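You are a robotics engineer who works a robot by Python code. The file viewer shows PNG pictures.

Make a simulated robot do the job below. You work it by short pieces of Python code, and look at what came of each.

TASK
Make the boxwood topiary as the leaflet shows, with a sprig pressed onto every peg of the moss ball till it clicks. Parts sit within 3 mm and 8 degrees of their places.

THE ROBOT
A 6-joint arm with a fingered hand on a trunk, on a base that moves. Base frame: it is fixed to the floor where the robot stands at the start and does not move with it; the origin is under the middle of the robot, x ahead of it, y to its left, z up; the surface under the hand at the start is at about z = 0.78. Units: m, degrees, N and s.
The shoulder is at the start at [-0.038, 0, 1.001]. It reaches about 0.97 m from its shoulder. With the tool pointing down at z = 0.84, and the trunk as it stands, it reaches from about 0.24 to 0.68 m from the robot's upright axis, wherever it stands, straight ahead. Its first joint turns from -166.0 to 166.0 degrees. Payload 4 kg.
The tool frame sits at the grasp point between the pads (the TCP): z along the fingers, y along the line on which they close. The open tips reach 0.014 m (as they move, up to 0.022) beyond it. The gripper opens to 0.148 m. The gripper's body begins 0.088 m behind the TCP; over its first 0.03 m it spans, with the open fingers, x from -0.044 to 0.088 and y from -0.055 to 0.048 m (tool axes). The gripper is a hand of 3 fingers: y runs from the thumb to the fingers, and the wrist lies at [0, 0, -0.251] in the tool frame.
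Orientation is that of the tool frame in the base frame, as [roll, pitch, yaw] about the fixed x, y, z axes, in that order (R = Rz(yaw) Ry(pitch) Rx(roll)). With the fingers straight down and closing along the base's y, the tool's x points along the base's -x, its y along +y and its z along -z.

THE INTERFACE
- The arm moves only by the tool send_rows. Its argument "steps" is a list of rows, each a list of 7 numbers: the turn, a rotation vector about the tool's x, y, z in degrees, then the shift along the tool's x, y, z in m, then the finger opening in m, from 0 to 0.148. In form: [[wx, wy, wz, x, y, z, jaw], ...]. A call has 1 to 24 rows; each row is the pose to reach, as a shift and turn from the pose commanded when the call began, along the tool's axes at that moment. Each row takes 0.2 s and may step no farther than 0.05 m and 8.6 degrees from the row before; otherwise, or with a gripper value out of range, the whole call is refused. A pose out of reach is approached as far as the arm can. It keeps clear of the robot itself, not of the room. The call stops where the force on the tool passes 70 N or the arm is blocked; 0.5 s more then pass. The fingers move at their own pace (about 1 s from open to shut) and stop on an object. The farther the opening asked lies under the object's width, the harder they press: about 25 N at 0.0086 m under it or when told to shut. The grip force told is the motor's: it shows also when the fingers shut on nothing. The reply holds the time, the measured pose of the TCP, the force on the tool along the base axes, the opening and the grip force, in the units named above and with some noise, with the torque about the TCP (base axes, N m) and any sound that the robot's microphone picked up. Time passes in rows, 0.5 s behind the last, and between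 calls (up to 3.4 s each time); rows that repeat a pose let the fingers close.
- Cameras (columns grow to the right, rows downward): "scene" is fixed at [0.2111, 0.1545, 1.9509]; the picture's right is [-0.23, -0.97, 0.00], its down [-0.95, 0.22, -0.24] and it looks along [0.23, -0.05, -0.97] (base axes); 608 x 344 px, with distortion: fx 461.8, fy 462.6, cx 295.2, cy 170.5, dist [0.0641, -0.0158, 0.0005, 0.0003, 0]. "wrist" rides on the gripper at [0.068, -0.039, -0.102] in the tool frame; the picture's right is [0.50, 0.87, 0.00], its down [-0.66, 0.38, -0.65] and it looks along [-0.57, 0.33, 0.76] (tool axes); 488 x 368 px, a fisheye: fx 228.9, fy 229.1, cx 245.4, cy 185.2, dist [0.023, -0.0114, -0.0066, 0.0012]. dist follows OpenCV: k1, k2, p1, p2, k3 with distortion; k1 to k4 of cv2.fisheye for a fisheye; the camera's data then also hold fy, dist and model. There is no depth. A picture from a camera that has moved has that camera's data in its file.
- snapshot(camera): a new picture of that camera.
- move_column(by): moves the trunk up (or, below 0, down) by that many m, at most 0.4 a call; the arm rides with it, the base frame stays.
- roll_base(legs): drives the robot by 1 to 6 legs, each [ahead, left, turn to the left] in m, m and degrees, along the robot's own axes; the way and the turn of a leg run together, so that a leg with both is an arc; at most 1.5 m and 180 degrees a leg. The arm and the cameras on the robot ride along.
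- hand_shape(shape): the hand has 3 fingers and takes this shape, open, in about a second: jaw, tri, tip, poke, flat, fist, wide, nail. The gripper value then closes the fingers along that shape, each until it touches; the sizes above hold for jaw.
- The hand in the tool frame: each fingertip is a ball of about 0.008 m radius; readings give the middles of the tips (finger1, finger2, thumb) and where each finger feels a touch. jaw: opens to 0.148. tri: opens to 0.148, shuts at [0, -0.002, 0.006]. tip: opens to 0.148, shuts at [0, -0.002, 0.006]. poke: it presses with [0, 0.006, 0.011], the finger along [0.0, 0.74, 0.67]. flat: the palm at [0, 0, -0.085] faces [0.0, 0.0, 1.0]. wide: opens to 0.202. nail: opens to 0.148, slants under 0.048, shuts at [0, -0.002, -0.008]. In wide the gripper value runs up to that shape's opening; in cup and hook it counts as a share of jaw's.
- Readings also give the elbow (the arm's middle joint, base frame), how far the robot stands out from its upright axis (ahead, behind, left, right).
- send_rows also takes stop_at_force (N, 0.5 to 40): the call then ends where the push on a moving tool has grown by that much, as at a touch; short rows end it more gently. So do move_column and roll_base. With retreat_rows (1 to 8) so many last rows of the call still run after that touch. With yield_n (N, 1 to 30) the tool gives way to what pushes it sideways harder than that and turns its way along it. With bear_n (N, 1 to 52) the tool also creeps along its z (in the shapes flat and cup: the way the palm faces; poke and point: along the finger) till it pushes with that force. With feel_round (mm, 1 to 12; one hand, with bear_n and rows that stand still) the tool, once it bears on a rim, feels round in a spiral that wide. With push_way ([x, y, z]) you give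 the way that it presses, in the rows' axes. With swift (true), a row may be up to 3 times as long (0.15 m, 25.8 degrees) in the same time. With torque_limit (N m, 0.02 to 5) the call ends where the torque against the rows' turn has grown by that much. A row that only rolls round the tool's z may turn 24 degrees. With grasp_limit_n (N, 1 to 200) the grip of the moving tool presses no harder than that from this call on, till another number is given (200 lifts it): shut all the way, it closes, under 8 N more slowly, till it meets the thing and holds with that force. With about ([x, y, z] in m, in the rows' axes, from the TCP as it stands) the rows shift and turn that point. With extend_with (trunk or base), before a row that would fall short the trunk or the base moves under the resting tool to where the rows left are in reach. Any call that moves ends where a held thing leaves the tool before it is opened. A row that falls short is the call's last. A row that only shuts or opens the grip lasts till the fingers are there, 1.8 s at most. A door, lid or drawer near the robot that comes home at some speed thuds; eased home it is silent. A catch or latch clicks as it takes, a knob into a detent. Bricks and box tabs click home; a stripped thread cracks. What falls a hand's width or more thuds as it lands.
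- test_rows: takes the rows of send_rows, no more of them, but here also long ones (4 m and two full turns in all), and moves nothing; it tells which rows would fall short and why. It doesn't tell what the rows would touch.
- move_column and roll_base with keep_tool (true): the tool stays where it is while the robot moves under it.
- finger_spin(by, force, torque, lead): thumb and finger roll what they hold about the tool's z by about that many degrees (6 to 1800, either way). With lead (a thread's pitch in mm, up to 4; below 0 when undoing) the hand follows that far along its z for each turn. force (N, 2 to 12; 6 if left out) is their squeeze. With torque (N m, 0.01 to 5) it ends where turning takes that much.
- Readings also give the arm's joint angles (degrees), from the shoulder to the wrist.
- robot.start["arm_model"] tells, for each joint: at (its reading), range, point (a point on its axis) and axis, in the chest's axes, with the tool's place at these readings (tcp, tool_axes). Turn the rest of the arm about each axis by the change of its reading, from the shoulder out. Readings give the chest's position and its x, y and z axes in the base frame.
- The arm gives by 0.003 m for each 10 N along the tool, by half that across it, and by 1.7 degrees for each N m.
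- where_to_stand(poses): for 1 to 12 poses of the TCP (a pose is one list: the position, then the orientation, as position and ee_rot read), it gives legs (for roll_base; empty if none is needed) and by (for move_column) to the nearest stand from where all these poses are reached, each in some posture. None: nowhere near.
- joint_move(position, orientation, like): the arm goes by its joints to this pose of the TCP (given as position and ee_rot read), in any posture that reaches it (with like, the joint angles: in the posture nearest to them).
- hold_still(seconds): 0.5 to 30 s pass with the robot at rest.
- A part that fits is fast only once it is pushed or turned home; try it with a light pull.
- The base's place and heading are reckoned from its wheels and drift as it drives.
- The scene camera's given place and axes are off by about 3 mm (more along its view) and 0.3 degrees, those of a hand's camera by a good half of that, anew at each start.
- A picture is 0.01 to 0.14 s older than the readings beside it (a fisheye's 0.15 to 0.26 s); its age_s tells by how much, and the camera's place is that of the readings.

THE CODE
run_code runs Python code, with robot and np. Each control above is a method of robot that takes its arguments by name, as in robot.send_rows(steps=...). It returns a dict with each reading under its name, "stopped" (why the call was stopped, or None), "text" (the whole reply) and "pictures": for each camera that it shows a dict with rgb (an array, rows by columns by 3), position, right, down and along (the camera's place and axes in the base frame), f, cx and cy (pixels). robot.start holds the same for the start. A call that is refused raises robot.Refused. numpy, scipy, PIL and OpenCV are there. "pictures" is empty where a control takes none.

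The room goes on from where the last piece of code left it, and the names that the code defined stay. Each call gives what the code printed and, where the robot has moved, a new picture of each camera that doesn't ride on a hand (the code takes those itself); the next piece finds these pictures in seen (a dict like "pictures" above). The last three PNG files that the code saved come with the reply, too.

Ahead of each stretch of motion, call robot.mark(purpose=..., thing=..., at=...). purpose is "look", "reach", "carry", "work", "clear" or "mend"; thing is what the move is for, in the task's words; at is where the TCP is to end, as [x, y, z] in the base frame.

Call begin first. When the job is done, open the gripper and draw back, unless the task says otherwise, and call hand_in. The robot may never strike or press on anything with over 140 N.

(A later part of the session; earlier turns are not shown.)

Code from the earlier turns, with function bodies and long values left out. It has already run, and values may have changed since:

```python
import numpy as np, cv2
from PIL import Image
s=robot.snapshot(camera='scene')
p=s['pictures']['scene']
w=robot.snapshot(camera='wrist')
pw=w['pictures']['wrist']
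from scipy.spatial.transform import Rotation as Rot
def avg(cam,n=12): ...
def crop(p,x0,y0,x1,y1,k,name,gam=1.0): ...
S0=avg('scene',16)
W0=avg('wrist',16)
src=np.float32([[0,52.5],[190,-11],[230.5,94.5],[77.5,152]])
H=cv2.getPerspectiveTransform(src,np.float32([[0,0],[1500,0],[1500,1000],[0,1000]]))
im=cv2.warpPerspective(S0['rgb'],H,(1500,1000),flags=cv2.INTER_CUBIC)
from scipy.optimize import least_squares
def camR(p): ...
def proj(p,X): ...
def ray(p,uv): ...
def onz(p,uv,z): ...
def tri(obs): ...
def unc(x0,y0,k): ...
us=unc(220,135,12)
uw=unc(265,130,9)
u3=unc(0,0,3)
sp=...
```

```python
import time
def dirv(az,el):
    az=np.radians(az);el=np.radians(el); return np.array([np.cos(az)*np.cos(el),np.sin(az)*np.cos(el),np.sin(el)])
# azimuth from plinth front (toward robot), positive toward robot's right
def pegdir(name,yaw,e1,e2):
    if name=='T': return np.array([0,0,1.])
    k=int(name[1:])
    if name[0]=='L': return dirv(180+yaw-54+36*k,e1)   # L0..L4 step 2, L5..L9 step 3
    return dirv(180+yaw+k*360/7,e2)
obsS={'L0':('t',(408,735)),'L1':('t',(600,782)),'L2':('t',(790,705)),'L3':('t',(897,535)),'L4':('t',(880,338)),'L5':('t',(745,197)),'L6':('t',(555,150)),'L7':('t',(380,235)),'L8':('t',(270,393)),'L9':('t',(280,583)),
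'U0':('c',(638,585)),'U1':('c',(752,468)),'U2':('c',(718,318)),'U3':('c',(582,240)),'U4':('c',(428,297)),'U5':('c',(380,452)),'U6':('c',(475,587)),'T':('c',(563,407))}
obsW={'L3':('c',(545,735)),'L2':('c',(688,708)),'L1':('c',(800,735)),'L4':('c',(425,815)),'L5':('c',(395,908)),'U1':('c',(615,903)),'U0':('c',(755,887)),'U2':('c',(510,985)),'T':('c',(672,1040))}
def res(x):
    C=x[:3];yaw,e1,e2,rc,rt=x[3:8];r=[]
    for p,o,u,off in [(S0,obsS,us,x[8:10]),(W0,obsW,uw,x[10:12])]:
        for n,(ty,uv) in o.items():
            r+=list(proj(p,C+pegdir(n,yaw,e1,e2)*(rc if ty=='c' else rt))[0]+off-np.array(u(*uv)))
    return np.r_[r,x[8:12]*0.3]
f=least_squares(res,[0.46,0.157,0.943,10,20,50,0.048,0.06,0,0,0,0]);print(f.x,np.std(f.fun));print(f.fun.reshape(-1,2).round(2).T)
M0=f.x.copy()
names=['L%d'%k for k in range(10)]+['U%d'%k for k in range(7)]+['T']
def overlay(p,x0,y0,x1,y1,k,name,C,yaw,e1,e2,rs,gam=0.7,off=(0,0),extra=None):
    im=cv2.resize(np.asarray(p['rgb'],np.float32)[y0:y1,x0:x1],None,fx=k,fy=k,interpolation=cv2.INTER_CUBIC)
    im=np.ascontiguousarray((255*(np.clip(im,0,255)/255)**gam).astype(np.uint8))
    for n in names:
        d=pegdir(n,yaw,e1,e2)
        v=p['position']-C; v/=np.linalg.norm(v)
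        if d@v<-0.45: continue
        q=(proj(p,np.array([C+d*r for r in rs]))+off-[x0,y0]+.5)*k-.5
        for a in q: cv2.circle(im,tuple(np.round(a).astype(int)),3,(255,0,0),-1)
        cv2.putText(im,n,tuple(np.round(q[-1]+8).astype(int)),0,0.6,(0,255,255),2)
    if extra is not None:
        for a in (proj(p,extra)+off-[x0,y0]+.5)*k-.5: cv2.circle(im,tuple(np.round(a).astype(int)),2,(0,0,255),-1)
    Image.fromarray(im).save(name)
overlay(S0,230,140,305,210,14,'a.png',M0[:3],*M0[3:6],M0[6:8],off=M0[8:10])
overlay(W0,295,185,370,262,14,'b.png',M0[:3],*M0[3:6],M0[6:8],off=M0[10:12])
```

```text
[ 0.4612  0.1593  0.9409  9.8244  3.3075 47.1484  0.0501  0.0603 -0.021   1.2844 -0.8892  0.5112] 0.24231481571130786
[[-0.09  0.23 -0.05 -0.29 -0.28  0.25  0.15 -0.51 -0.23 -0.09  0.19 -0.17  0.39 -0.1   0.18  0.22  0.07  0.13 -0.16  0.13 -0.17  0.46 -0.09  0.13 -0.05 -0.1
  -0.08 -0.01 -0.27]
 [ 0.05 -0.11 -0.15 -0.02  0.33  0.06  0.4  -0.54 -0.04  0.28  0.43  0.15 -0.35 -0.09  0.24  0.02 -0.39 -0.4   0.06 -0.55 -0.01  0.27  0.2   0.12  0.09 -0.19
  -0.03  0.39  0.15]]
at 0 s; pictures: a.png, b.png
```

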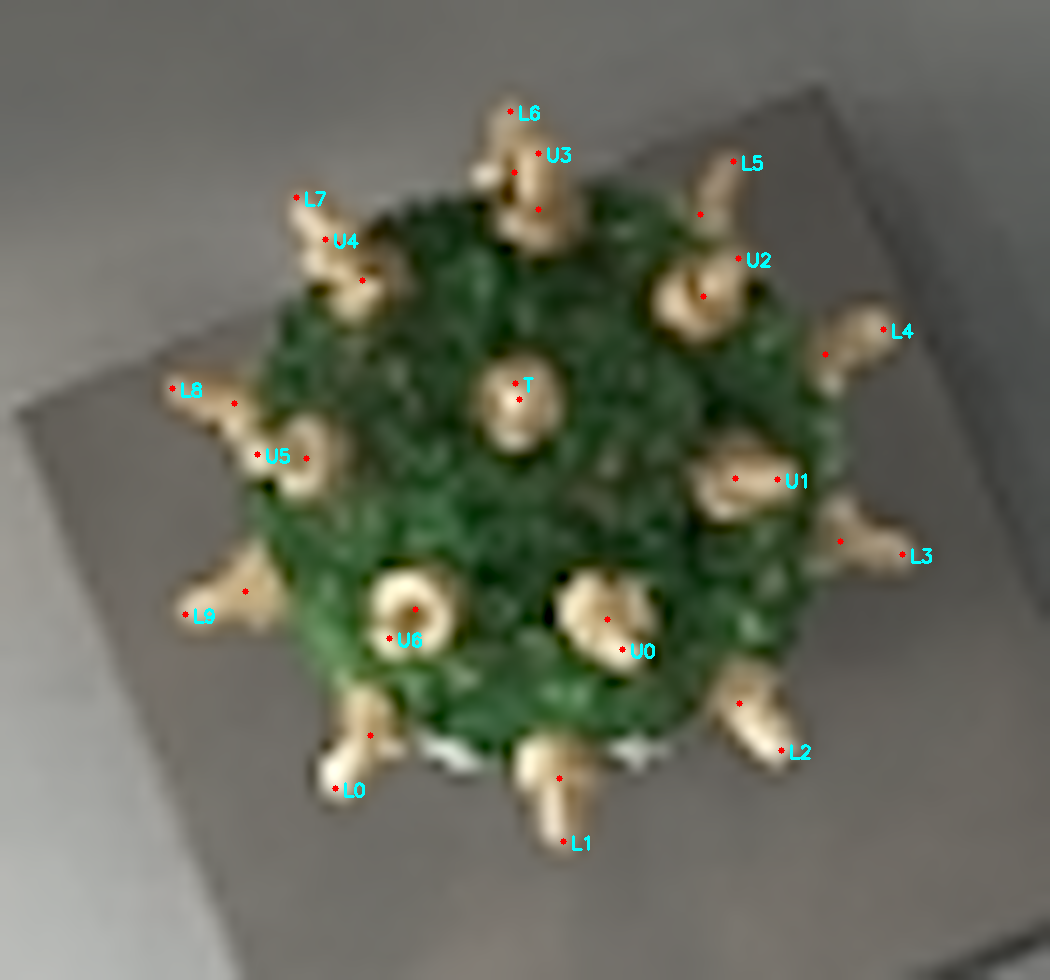

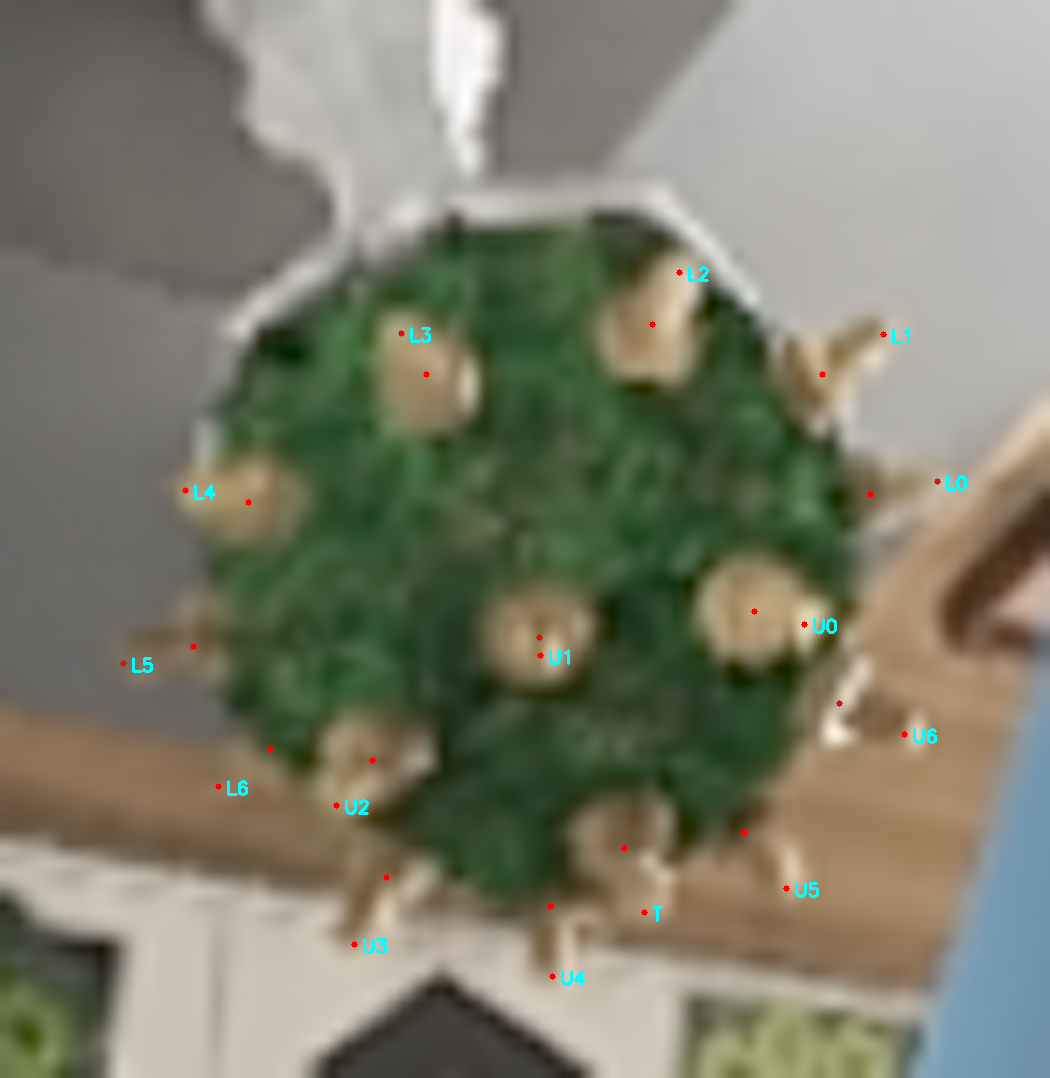

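```python
print('knee',tri([(S0,u3(1135,850)),(W0,u3(990,125))]))
print('knee2',tri([(S0,u3(950,893)),(W0,u3(845,30))]))
print('leaflet br',tri([(S0,u3(692,284)),(W0,u3(808,722))]))
print('box',tri([(S0,u3(877,205)),(W0,u3(645,688))]), tri([(S0,u3(828,70)),(W0,u3(620,795))]))
# leaflet plane: bottom edge on table, rectangle
A=onz(S0,[u3(235,457)],0.785)[0];B=onz(S0,[u3(692,284)],0.785)[0]
e=(B-A)/np.linalg.norm(B-A)
v=ray(S0,[(0,52.5)])[0]; t=((A-S0['position'])@e)/(v@e); TL=S0['position']+t*v
print(A,B,TL,np.linalg.norm(TL-A))
am=robot.start['arm_model']
J=[0,1,3,4,5,6]
q0=np.array(am['at'])[J];PT=np.array(am['point'])[J];AX=np.array(am['axis'])[J];AX/=np.linalg.norm(AX,axis=1,keepdims=True);RG=np.array(am['range'])[J]
T0=np.array(am['tcp']);R0=np.array(am['tool_axes']).T
def rod(a,th):
    K=np.array([[0,-a[2],a[1]],[a[2],0,-a[0]],[-a[1],a[0],0]]);return np.eye(3)+np.sin(th)*K+(1-np.cos(th))*K@K
def chest(r): return np.array(r['chest position']),np.array(r['chest axes']).T
def fk(q,ch,full=False):
    R=ch[1].copy();t=ch[0].copy();pts=[];axs=[]
    for i in range(6):
        pts.append(R@PT[i]+t);axs.append(R@AX[i])
        Ri=rod(AX[i],np.radians(q[i]-q0[i])); t=t+R@(PT[i]-Ri@PT[i]); R=R@Ri
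    if full: return R@T0+t,R@R0,np.array(pts),np.array(axs)
    return R@T0+t,R@R0
def ik(P,Rt,ch,qs,it=60):
    q=np.array(qs,float)
    for i in range(it):
        p,R,pts,axs=fk(q,ch,True)
        e=np.r_[P-p,0.3*Rot.from_matrix(Rt@R.T).as_rotvec()]
        if np.linalg.norm(e)<1e-5: break
        Jm=np.r_[np.cross(axs,p-pts).T,0.3*axs.T]
        dq=np.linalg.solve(Jm.T@Jm+1e-5*np.eye(6),Jm.T@e)
        m=np.abs(dq).max()
        if m>0.4: dq*=0.4/m
        q+=np.degrees(dq)
    return q,np.linalg.norm(e)
ch0=chest(robot.start)
print(fk(q0,ch0,True))
def RofE(e): return Rot.from_euler('xyz',e,degrees=True).as_matrix()
def EofR(R): return Rot.from_matrix(R).as_euler('xyz',degrees=True)
crop(S0,280,260,480,344,7,'a.png',0.7)
crop(W0,220,0,488,80,5,'b.png',0.7)
```

```text
knee (array([ 0.1901, -0.0313,  0.8312]), [np.float64(0.020727768808250835), np.float64(0.020727768808250818)])
knee2 (array([ 0.0826,  0.0392, -0.6117]), [np.float64(0.041631096469010996), np.float64(0.04163109646901094)])
leaflet br (array([0.7373, 0.2102, 0.7855]), [np.float64(0.0044902829381063955), np.float64(0.004490282938106156)])
box (array([0.7704, 0.0328, 0.7887]), [np.float64(0.0012923393457680305), np.float64(0.0012923393457680166)]) (array([0.8702, 0.0539, 0.8579]), [np.float64(0.000282153338336178), np.float64(0.00028215333833610517)])
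[0.6636 0.6272 0.785 ] [0.7337 0.213  0.785 ] [0.8184 0.6534 1.0391] 0.29863398238765493
(array([ 0.3244, -0.1186,  1.11  ]), array([[-1.    ,  0.    ,  0.0002],
       [ 0.    ,  1.    ,  0.    ],
       [-0.0002,  0.    , -1.    ]]), array([[-0.0708, -0.0002,  0.836 ],
       [-0.038 , -0.0002,  1.0002],
       [ 0.003 ,  0.0136,  1.374 ],
       [ 0.1101, -0.0284,  1.3953],
       [ 0.3243, -0.1186,  1.3607],
       [ 0.3243, -0.1186,  1.2907]]), array([[-0.196 ,  0.    , -0.9806],
       [ 0.3767,  0.9233, -0.0753],
       [ 0.3767,  0.9233, -0.0753],
       [ 0.9116, -0.3839, -0.147 ],
       [ 0.3881,  0.9216,  0.    ],
       [ 0.0002,  0.    , -1.    ]]))
at 0 s; pictures: a.png, b.png
```

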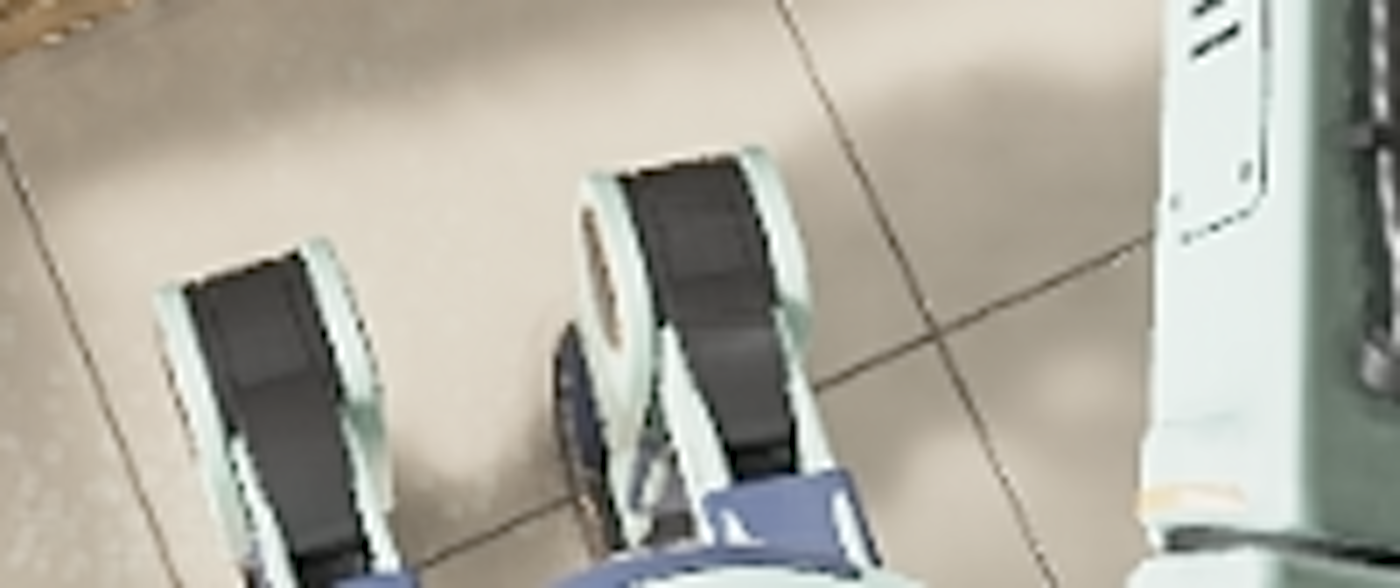

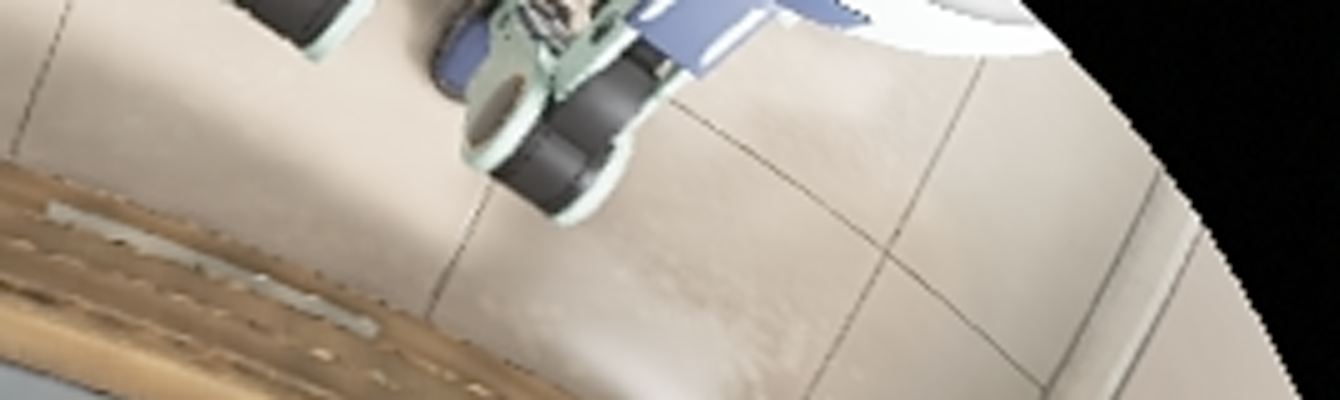

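```python
print('left knee',tri([(S0,u3(950,893)),(W0,u3(975,120))]))
C=M0[:3].copy();YAW=9.8;E1=4.;E2=47.
def frame(z,yhint):
    z=z/np.linalg.norm(z); y=yhint-z*(yhint@z); y/=np.linalg.norm(y); return np.c_[np.cross(y,z),y,z]
def margin(q,skip6=True):
    m=np.minimum(q-RG[:,0],RG[:,1]-q); return m[:5].min() if skip6 else m.min()
def wrap(q): return (q+180)%360-180
def solve(P,R,ch):
    out=[]
    Wp=P-0.251*R[:,2]; l=ch[1].T@(Wp-ch[0]); a=-np.degrees(np.arctan2(l[1],l[0]))
    for j4,j5 in [(0,60),(90,80),(-90,80),(0,-60)]:
        q,e=ik(P,R,ch,[a,10,80,j4,j5,0]); q=wrap(q)
        if e<1e-4: out.append((margin(q),q))
    out.sort(key=lambda x:-x[0]); return out
for dx,dy,dz in [(0,0,0),(0,0,0.15),(0.08,0,0.15),(-0.1,0,0.15)]:
  ch=(ch0[0]+[dx,dy,dz],ch0[1]); print('base',dx,dy,dz)
  for tilt in [0,30,45,60]:
    row=[]
    for n in names[:10]:
        d=pegdir(n,YAW,E1+tilt,E2); P=C+pegdir(n,YAW,E1,E2)*0.08
        o=solve(P,frame(-d,np.array([0,0,1.])),ch); row.append(round(o[0][0]) if o else None)
    print(tilt,row)
  row=[]
  for n in names[10:]:
    d=pegdir(n,YAW,E1,E2); o=solve(C+d*0.08,frame(-d,np.array([0,0.01,1.])),ch); row.append(round(o[0][0]) if o else None)
  print('U',row)
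for n in names[:10]:
    d=pegdir(n,YAW,E1,E2); R=frame(-d,np.array([0,0,1.]))
    try:
        r=robot.where_to_stand(poses=[list(C+d*0.08)+list(EofR(R))]); print(n,r['text'])
    except Exception as ex: print(n,ex)
```

```text
left knee (array([0.1598, 0.0987, 0.4   ]), [np.float64(0.004902925939872162), np.float64(0.004902925939872208)])
base 0 0 0
0 [16, -1, -12, 18, 9, None, None, None, None, -6]
30 [36, 5, -3, 21, 29, -6, None, None, None, 13]
45 [38, 13, 7, 25, 38, 9, None, None, None, 23]
60 [41, 22, 18, 32, 46, 23, -1, None, 13, 34]
U [13, 28, 24, None, None, 9, 40, 41]
base 0 0 0.15
0 [19, 9, 0, 25, 13, None, None, None, None, -2]
30 [35, 4, -4, 20, 38, 4, None, None, None, 23]
45 [34, 8, 1, 21, 51, 23, None, None, 6, 37]
60 [35, 15, 11, 25, 50, 40, 20, 15, 30, 50]
U [4, 21, 38, -8, None, 24, 32, 51]
base 0.08 0 0.15
0 [18, 3, -16, 14, 17, -8, None, None, None, 0]
30 [26, -5, -17, 6, 40, 20, -8, None, 2, 26]
45 [24, -3, -12, 7, 35, 35, 16, 9, 21, 40]
60 [23, 3, -3, 10, 32, 51, 37, 33, 40, 47]
U [-8, 6, 44, 17, 9, 29, 22, 35]
base -0.1 0 0.15
0 [22, 20, 14, 29, 8, None, None, None, None, None]
30 [49, 18, 13, 39, 30, None, None, None, None, 15]
45 [51, 23, 19, 41, 41, None, None, None, None, 28]
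60 [53, 32, 29, 46, 51, None, None, None, None, 40]
U [21, 41, 24, None, None, 7, 49, 51]
L0 legs: []
by: 0.0
L1 legs: []
by: 0.1
L2 legs: [[-0.075, 0.0, 0.0]]
by: 0.0
L3 legs: []
by: 0.0
L4 legs: []
by: 0.0
L5 legs: [[0.075, -0.225, 0.0]]
by: -0.1
L6 legs: None
by: None
L7 legs: None
by: None
L8 legs: [[-0.075, 0.45, 0.0], [0.0, 0.0, -90.0]]
by: 0.0
L9 legs: [[0.0, 0.15, 0.0]]
by: 0.0
at 0 s; pictures: scene
```

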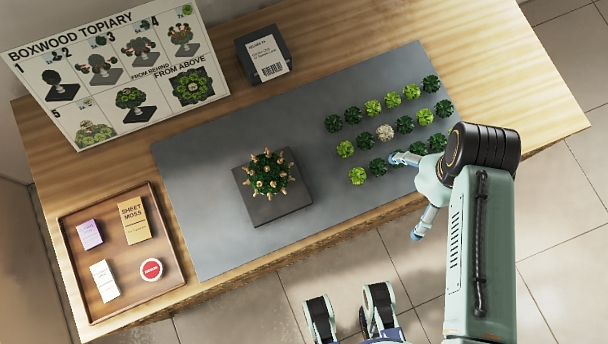

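```python
from scipy.spatial.transform import Slerp
from scipy.ndimage import uniform_filter1d
class St: pass
st=St(); st.r=robot.start; st.P=np.array(robot.start['position']); st.R=RofE(robot.start['ee_rot']); st.jaw=0.148
LOG=[]
def meas(r=None):
    r=r or st.r; return np.array(r['position']),RofE(r['ee_rot'])
def qnow(): return np.array(st.r['joint angles'])[J]
def ang(Ra,Rb): return np.degrees(np.linalg.norm(Rot.from_matrix(Ra.T@Rb).as_rotvec()))
def path(wps,vl=0.045,va=8.0,blend=3.0,start=None,ease=2.0,nmin=2):
    """wps: list of (P,R,jaw); returns list of poses, one per row, corners rounded"""
    W=[start or (st.P,st.R,st.jaw)]+list(wps)
    s=[0]
    for a,b in zip(W[:-1],W[1:]): s.append(s[-1]+max(np.linalg.norm(b[0]-a[0])/vl,ang(a[1],b[1])/va,1e-3))
    s=np.array(s);N=600;ss=np.linspace(0,s[-1],N)
    X=np.c_[[np.interp(ss,s,[w[0][i] for w in W]) for i in range(3)]].T
    Q=Slerp(s,Rot.from_matrix([w[1] for w in W]))(np.clip(ss,0,s[-1])).as_quat()
    for i in range(1,N):
        if Q[i]@Q[i-1]<0: Q[i]*=-1
    D=np.c_[X,Q,np.interp(ss,s,[w[2] for w in W])]
    if len(wps)>1 and blend>0:
        h=int(min(blend/2/s[-1]*N,N/2-2)/2)
        for _ in range(2):
            if h<1: break
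            E=np.r_[2*D[0]-D[h:0:-1],D,2*D[-1]-D[-2:-h-2:-1]]
            D=uniform_filter1d(E,2*h+1,axis=0)[h:-h]
    RR=Rot.from_quat(D[:,3:7])
    ds=np.maximum(np.linalg.norm(np.diff(D[:,:3],axis=0),axis=1)/vl,np.degrees((RR[:-1].inv()*RR[1:]).magnitude())/va)+1e-9
    cs=np.r_[0,np.cumsum(ds)];L=cs[-1]
    n=max(nmin,int(np.ceil(L+min(ease,L))))
    t=(np.arange(n)+0.5); e=max(min(ease,n/2),1e-6); v=np.minimum(1,np.minimum(t/e,(n-t)/e)); u=np.cumsum(v)/v.sum()*L
    out=[]
    for x in u:
        d=np.array([np.interp(x,cs,D[:,i]) for i in range(8)])
        out.append((d[:3],Rot.from_quat(d[3:7]).as_matrix(),float(np.clip(d[7],0,0.148))))
    out[-1]=(np.array(W[-1][0]),W[-1][1],W[-1][2])
    return out
def rows_of(ps,P0=None,R0_=None):
    P0=st.P if P0 is None else P0; R0_=st.R if R0_ is None else R0_
    return [[float(x) for x in np.r_[np.degrees(Rot.from_matrix(R0_.T@R).as_rotvec()),R0_.T@(P-P0),j]] for P,R,j in ps]
def brief(r):
    t=r['text'].split('\n'); keep=[l for l in t if not l.startswith(('elbow','trunk','stands','chest','shape','robot x'))]
    print(' | '.join(keep))
def run(ps,quiet=False,**kw):
    k=int(np.ceil(len(ps)/24)); m=int(np.ceil(len(ps)/k))
    for i in range(0,len(ps),m):
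        part=ps[i:i+m]
        r=robot.send_rows(steps=rows_of(part),**kw); st.r=r; LOG.append({a:b for a,b in r.items() if a!='pictures'})
        st.jaw=part[-1][2]
        if r['stopped'] or 'bear_n' in kw or 'yield_n' in kw:
            st.P,st.R=meas(r)
            if r['stopped']: break
        else: st.P,st.R=part[-1][0].copy(),part[-1][1].copy()
    if not quiet:
        brief(r); P,R=meas(r); print('  err mm',((P-st.P)*1000).round(1),'deg',round(ang(R,st.R),2))
    return r
def track(ps,ch=None,q=None):
    ch=ch or chest(st.r); q=qnow() if q is None else q; Q=[];E=[]
    for P,R,j in ps:
        q,e=ik(P,R,ch,q);Q.append(q);E.append(e)
    return np.array(Q),np.array(E)
def check(ps,ch=None,q=None):
    Q,E=track(ps,ch,q); m=np.minimum(Q-RG[:,0],RG[:,1]-Q).min(0)
    print('rows',len(ps),'ik err',E.max().round(4),'margins',m.round(0),'max dq',np.abs(np.diff(Q,axis=0)).max(0).round(1),'end',Q[-1].round(0)); return Q
CAMDIR=np.array([0.068,-0.039,0]);CAMDIR/=np.linalg.norm(CAMDIR)
def toolR(z,camside):
    """tool z along z, hand camera toward camside"""
    z=np.array(z,float);z/=np.linalg.norm(z);c=np.array(camside,float);c=c-z*(c@z);c/=np.linalg.norm(c)
    a=np.radians(30); x=c*np.cos(a)+np.cross(z,c)*np.sin(a)
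    return np.c_[x,np.cross(z,x),z]
DN=np.array([0,0,-1.]);UP=-DN
print(toolR(DN,dirv(210,0)).round(3))
def snapW(n=10):
    p=avg('wrist',n); p['P'],p['R']=meas(); p['tips']=np.array(st.r['fingertips']); return p
W0['P'],W0['R']=meas(robot.start);W0['tips']=np.array(robot.start['fingertips'])
Rp=toolR(DN,dirv(189.8,0))
ps=path([(np.array([0.4454,-0.1155,0.93]),Rp,0.056),(np.array([0.4454,-0.1155,0.87]),Rp,0.054)])
check(ps); print(robot.test_rows(steps=rows_of(ps))['text'])
d=pegdir('L3',YAW,E1,E2)
for roll in range(-180,180,30):
    side=np.cross(UP,d); R=toolR(-d,UP*np.cos(np.radians(roll))+side*np.sin(np.radians(roll))); o=solve(C+d*0.11,R,ch0); print(roll,o[0][1].round(0))
```

```text
[[-1. -0.  0.]
 [-0.  1.  0.]
 [ 0.  0. -1.]]
rows 9 ik err 0.0 margins [142.  74.  45. 160.  35.  60.] max dq [1.7 4.6 1.4 0.2 4.6 5. ] end [ 14.  17. 102.   4.  50. -86.]
every row is in reach
fingertips at the last pose, as now bent (base frame): [[0.393, -0.052, 0.865], [0.526, -0.101, 0.865], [0.417, -0.192, 0.865]]
-180 [ 26.  24. 129.  91.  91. 136.]
-150 [ 26.  24. 129.  91.  91. 166.]
-120 [  26.   24.  129.   91.   91. -164.]
-90 [  26.   24.  129.   91.   91. -134.]
-60 [  26.   24.  129.   91.   91. -104.]
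-30 [ 26.  24. 129.  91.  91. -74.]
0 [ 26.  24. 129.  91.  91. -44.]
30 [ 26.  24. 129.  91.  91. -14.]
60 [ 26.  24. 129.  91.  91.  16.]
90 [ 26.  24. 129.  91.  91.  46.]
120 [ 26.  24. 129.  91.  91.  76.]
150 [ 26.  24. 129.  91.  91. 106.]
at 0 s; pictures: scene
```

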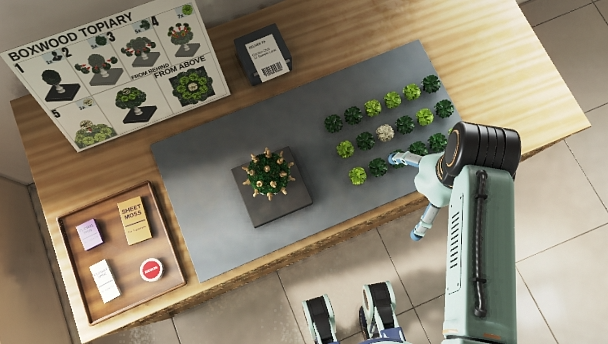

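```python
robot.mark(purpose='reach',thing='dark sprig',at=[0.4454,-0.1155,0.812])
r=run(ps)
W1=snapW(); S1=avg('scene',8)
crop(W1,0,0,488,368,3,'a.png',0.8)
crop(W1,165,100,325,240,8,'b.png',0.7)
```

```text
t: 2.3 | position: [0.4472, -0.1152, 0.8717] | ee_rot: [-180.0, 0.0, 159.9] | ft_force: [-1.1, -0.5, 0.0] | torque: [0.02, -0.05, 0.03] | gripper_width: 0.0505 | finger_force: 0.0 | fingertips: [[0.0221, 0.0118, 0.0026], [-0.0221, 0.012, 0.0024], [-0.0002, -0.0312, 0.0042]] | joint angles: [14.3, 16.9, 0.0, 101.9, 3.6, 50.3, -86.3] | joints allow a turn about the tool's z of: [250.0, -80.0]
  err mm [1.8 0.3 1.7] deg 0.1
at 2 s; pictures: scene, a.png, b.png
```

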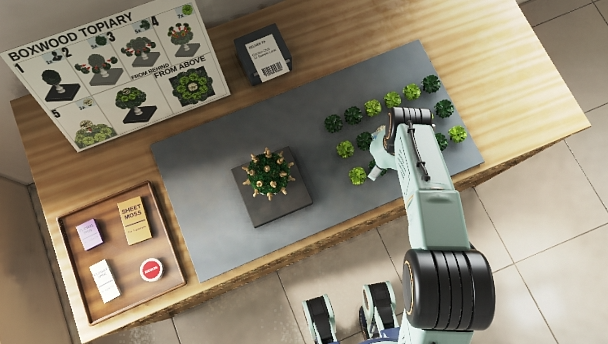

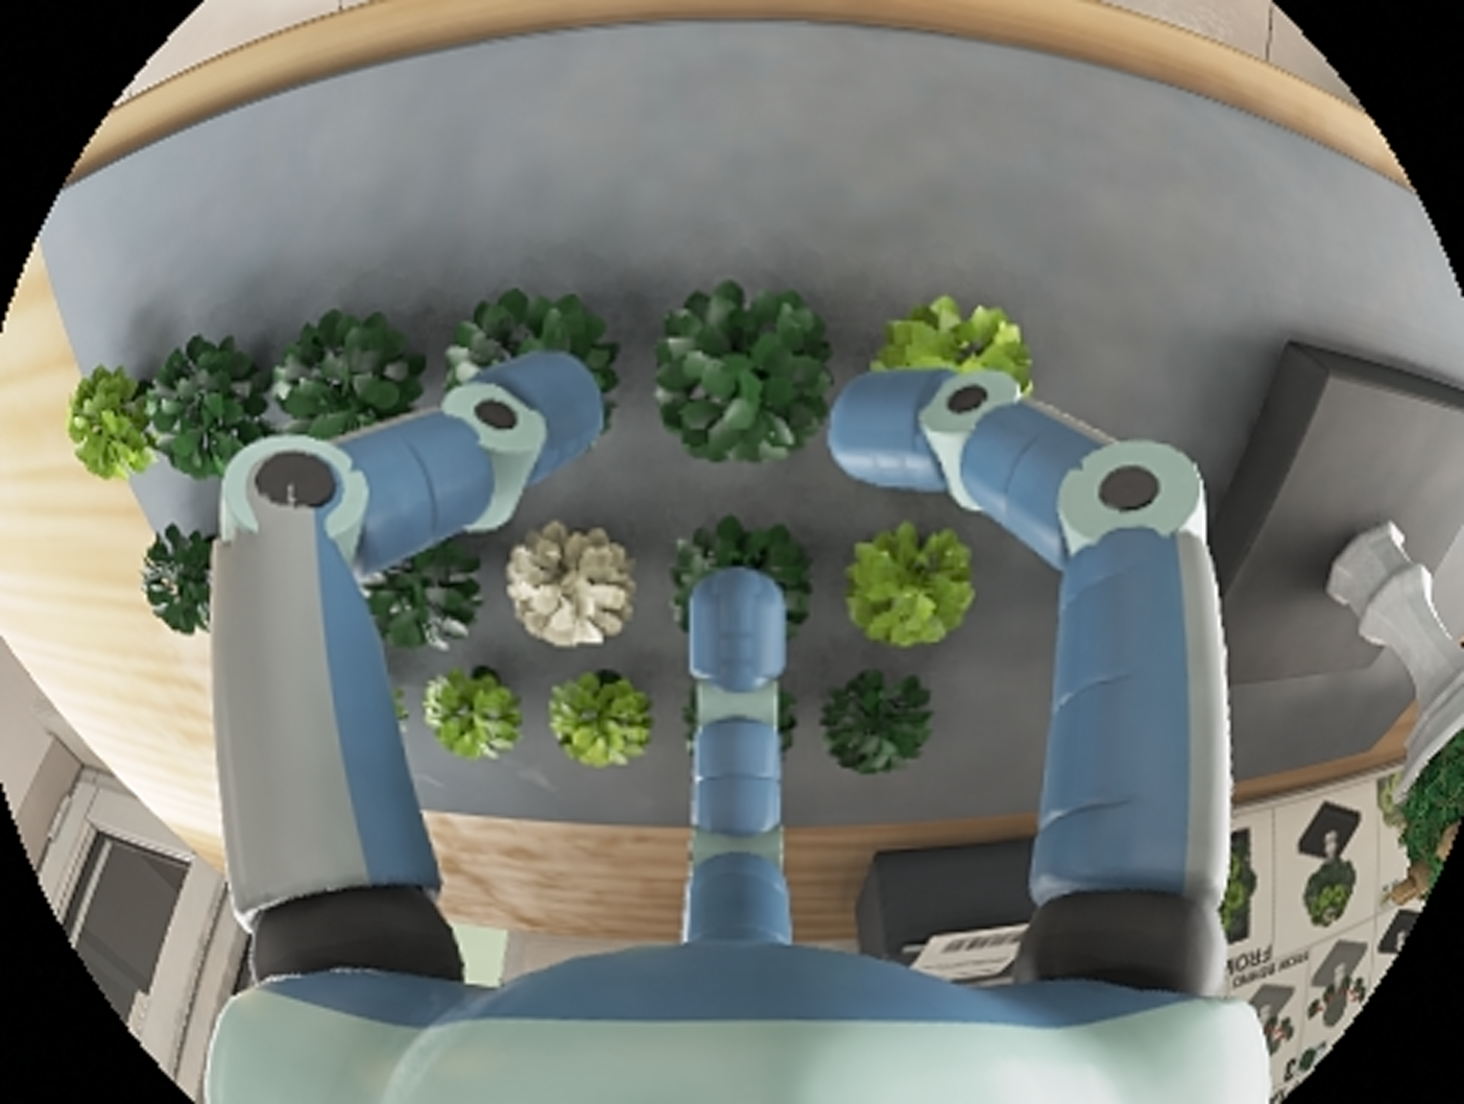

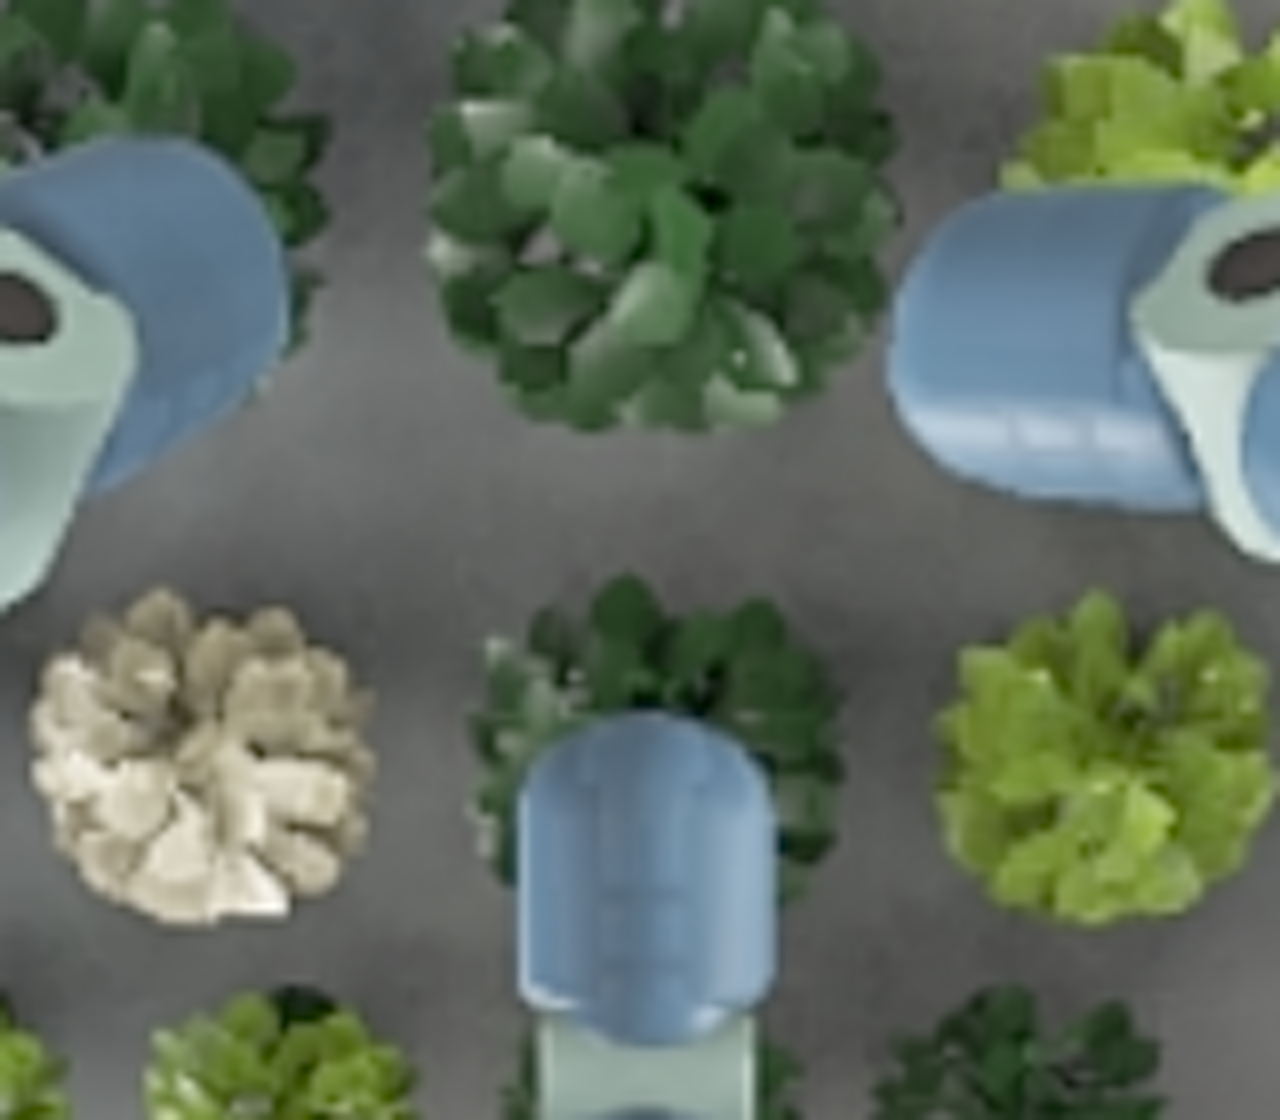

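```python
W1=snapW(24)
crop(W1,120,160,340,270,7,'a.png',0.5)
crop(W1,135,85,355,165,7,'b.png',0.5)
crop(W1,10,100,150,230,8,'c.png',0.5)
print(W1['position'],proj(W1,W1['P']+W1['tips']@W1['R'].T)*3)
for a,b,c in [((1134,501),(646,363),(743,372)),((1155,398),(540,434),(571,585)),((1035,447),(692,480),(910,586)),((1001,370),(662,555),(877,722)),((1118,323),(521,516),(601,720)),((1177,299),(451,497),(473,714))]:
    print(tri([(S0,u3(*a)),(W0,u3(*b)),(W1,u3(*c))]),tri([(W0,u3(*b)),(W1,u3(*c))])[0])
print(tri([(W0,uw(352,85)),(W1,u3(1289,343))]),tri([(W0,uw(375,133)),(W1,u3(1328,370))]))
```

```text
[ 0.3708 -0.1294  0.9742] [[859.0315 444.1027]
 [737.2764 597.8805]
 [591.476  429.62  ]]
(array([ 0.4452, -0.1152,  0.8131]), [np.float64(0.001451096792239078), np.float64(0.0012395615286465184), np.float64(0.001182443439533521)]) [ 0.514  -0.1015  0.668 ]
(array([ 0.5283, -0.1572,  0.8135]), [np.float64(0.001218211000073598), np.float64(0.001384265386015972), np.float64(0.0008887704450353427)]) [ 0.5282 -0.1577  0.814 ]
(array([ 0.5109, -0.0468,  0.8119]), [np.float64(0.002341666635636616), np.float64(0.001701494792741526), np.float64(0.0009611876070019621)]) [ 0.5083 -0.0493  0.8168]
(array([ 0.5834, -0.035 ,  0.8142]), [np.float64(0.0019153154416305246), np.float64(0.0016707802790357522), np.float64(0.0009308361538663267)]) [ 0.5799 -0.0374  0.8182]
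(array([ 0.6019, -0.145 ,  0.8141]), [np.float64(0.0021052096318368734), np.float64(0.0021485027778213885), np.float64(0.0005833821542530749)]) [ 0.6041 -0.1459  0.8129]
(array([ 0.6115, -0.2002,  0.8143]), [np.float64(0.0016121217062489482), np.float64(0.0023051154667304515), np.float64(0.0009217666964153179)]) [ 0.6169 -0.2019  0.8102]
(array([0.3973, 0.0649, 0.7948]), [np.float64(0.00013535769562784654), np.float64(0.00013535769562787807)]) (array([0.3966, 0.0656, 0.8163]), [np.float64(0.00041356228434684096), np.float64(0.0004135622843468492)])
at 2 s; pictures: a.png, b.png, c.png
```

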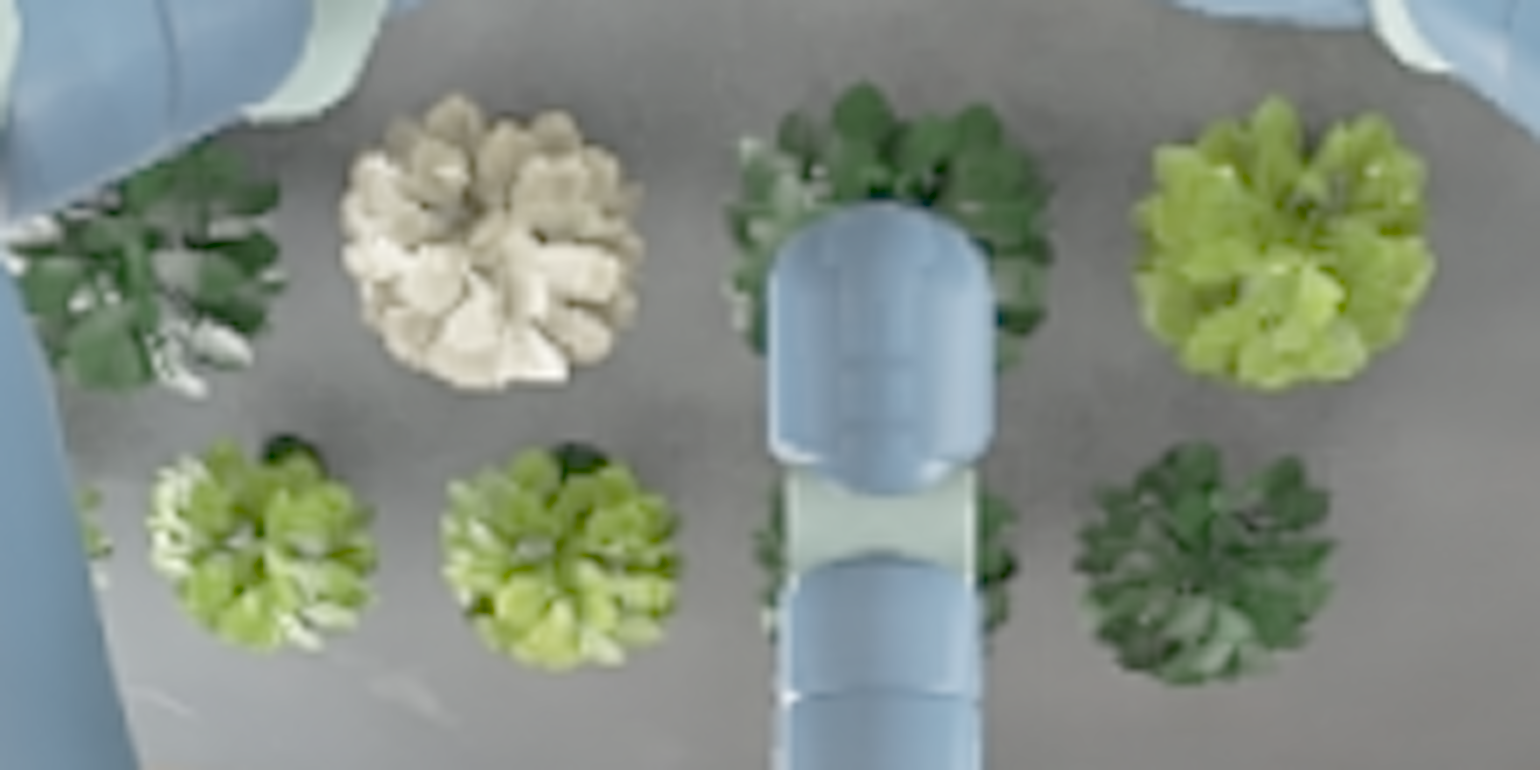

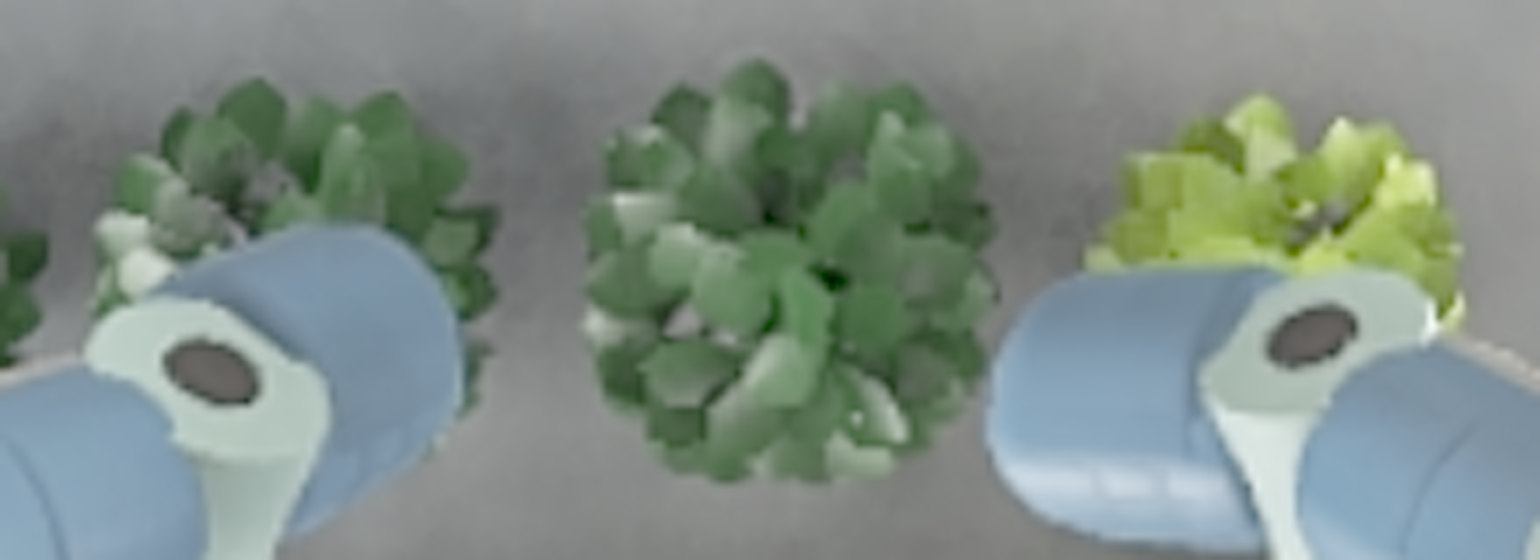

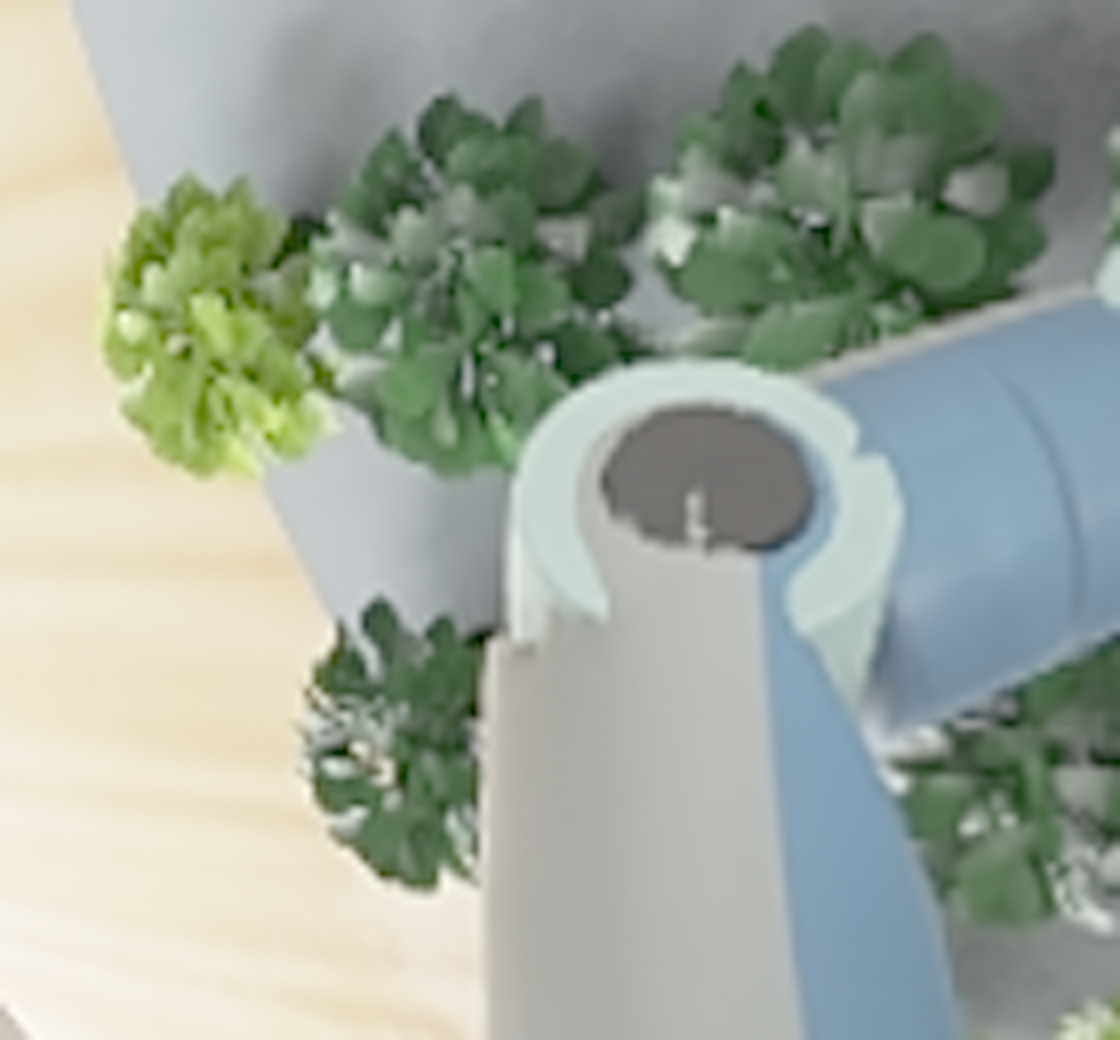

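```python
def totool(p):
    q=dict(p); R=p['R']; q['position']=R.T@(p['position']-p['P'])
    for k in ['right','down','along']: q[k]=R.T@p[k]
    return q
def fingerpt(p,uv,az,off):
    t=totool(p); v=ray(t,uv)[0]; e=dirv(az,0); n=np.cross(UP,e); n*=np.sign(n@t['position'])
    s=(off-n@t['position'])/(n@v); X=t['position']+s*v; return np.array([X@e,X[2]])
print(totool(W0)['position'],totool(W1)['position'],totool(W1)['along'],totool(W0)['along'])
for off in [0.009,0.011]:
  print(off)
  print(' open f1',[fingerpt(W0,u3(*a),30,off) for a in [(1172,330),(1224,483)]],'thumb',[fingerpt(W0,u3(*a),270,off) for a in [(298,329),(255,477)]])
  print(' now f1',[fingerpt(W1,u3(*a),30,off) for a in [(966,398),(1129,487)]],'thumb',[fingerpt(W1,u3(*a),270,off) for a in [(495,414),(295,479)]])
ua=unc(120,160,7)
for XY,uv in [((0.602,-0.1455),(580,443)),((0.6115,-0.2005),(290,435))]:
    v=ray(W1,ua(*uv))[0]; o=W1['position']; dd=np.linalg.norm(np.array(XY)-o[:2])-0.0065; print('stem base z',o[2]+v[2]*dd/np.hypot(v[0],v[1]))
print(tri([(W0,u3(311,138)),(W1,u3(35,222))]))
def angw(p,a,b): return np.arccos(ray(p,a)[0]@ray(p,b)[0])
ub=unc(135,85,7)
D=np.linalg.norm(W1['position']-[0.4452,-0.1152,0.8131]);print('N1 w,h',D*angw(W1,ub(585,280),ub(997,280)),D*angw(W1,ub(780,62),ub(780,482)))
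D=np.linalg.norm(W1['position']-[0.602,-0.145,0.814]);print('F2 w,h',D*angw(W1,ua(440,555),ua(682,560)),D*angw(W1,ua(555,450),ua(555,670)))
D=np.linalg.norm(W1['position']-[0.5834,-0.035,0.814]);print('F0 w,h',D*angw(W1,ua(1076,565),ua(1335,555)),D*angw(W1,ua(1200,443),ua(1200,685)))
```

```text
[ 0.0674 -0.0385 -0.1031] [ 0.0669 -0.0396 -0.1025] [-0.5672  0.3272  0.7557] [-0.5662  0.326   0.7571]
0.009
 open f1 [array([ 0.0797, -0.0172]), array([ 0.0685, -0.0493])] thumb [array([ 0.0802, -0.0169]), array([ 0.0682, -0.0478])]
 now f1 [array([ 0.045 , -0.0104]), array([ 0.0576, -0.0425])] thumb [array([ 0.047 , -0.0172]), array([ 0.0646, -0.0456])]
0.011
 open f1 [array([ 0.0783, -0.0202]), array([ 0.0675, -0.0512])] thumb [array([ 0.0788, -0.0198]), array([ 0.0672, -0.0497])]
 now f1 [array([ 0.0448, -0.0135]), array([ 0.0569, -0.0445])] thumb [array([ 0.0467, -0.0202]), array([ 0.0637, -0.0475])]
stem base z 0.7933925139449765
stem base z 0.7934029183527453
(array([ 0.4085, -0.3918,  0.7859]), [np.float64(0.0031242202006267366), np.float64(0.003124220200626728)])
N1 w,h 0.045157204605434126 0.04639425623414969
F2 w,h 0.04199861072339541 0.03820949410563089
F0 w,h 0.04506763413858146 0.04214814539789999
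at 2 s; pictures: none, as the robot has not moved
```

```python
G=np.array([0.4452,-0.1154,0.8175])
ps=path([(G+[-0.0005,0,0.03],Rp,0.068),(G+[-0.0005,0,0],Rp,0.068)],vl=0.015)
r=run(ps)
W2=snapW()
crop(W2,130,70,360,260,6,'a.png',0.7)
print(totool(W2)['position'])
```

```text
t: 4.0 | position: [0.4446, -0.1154, 0.8185] | ee_rot: [-180.0, 0.0, 159.9] | ft_force: [-0.3, -0.9, 0.2] | torque: [-0.01, 0.02, 0.01] | gripper_width: 0.0673 | finger_force: 0.0 | fingertips: [[0.0363, 0.0212, 0.0063], [-0.0353, 0.0214, 0.0055], [-0.0008, -0.0416, 0.0065]] | joint angles: [14.0, 21.4, 0.0, 104.7, 4.1, 42.9, -86.7] | joints allow a turn about the tool's z of: [260.0, -80.0]
  err mm [-0.1  0.   1. ] deg 0.1
[ 0.0681 -0.0375 -0.1013]
at 4 s; pictures: scene, a.png
```

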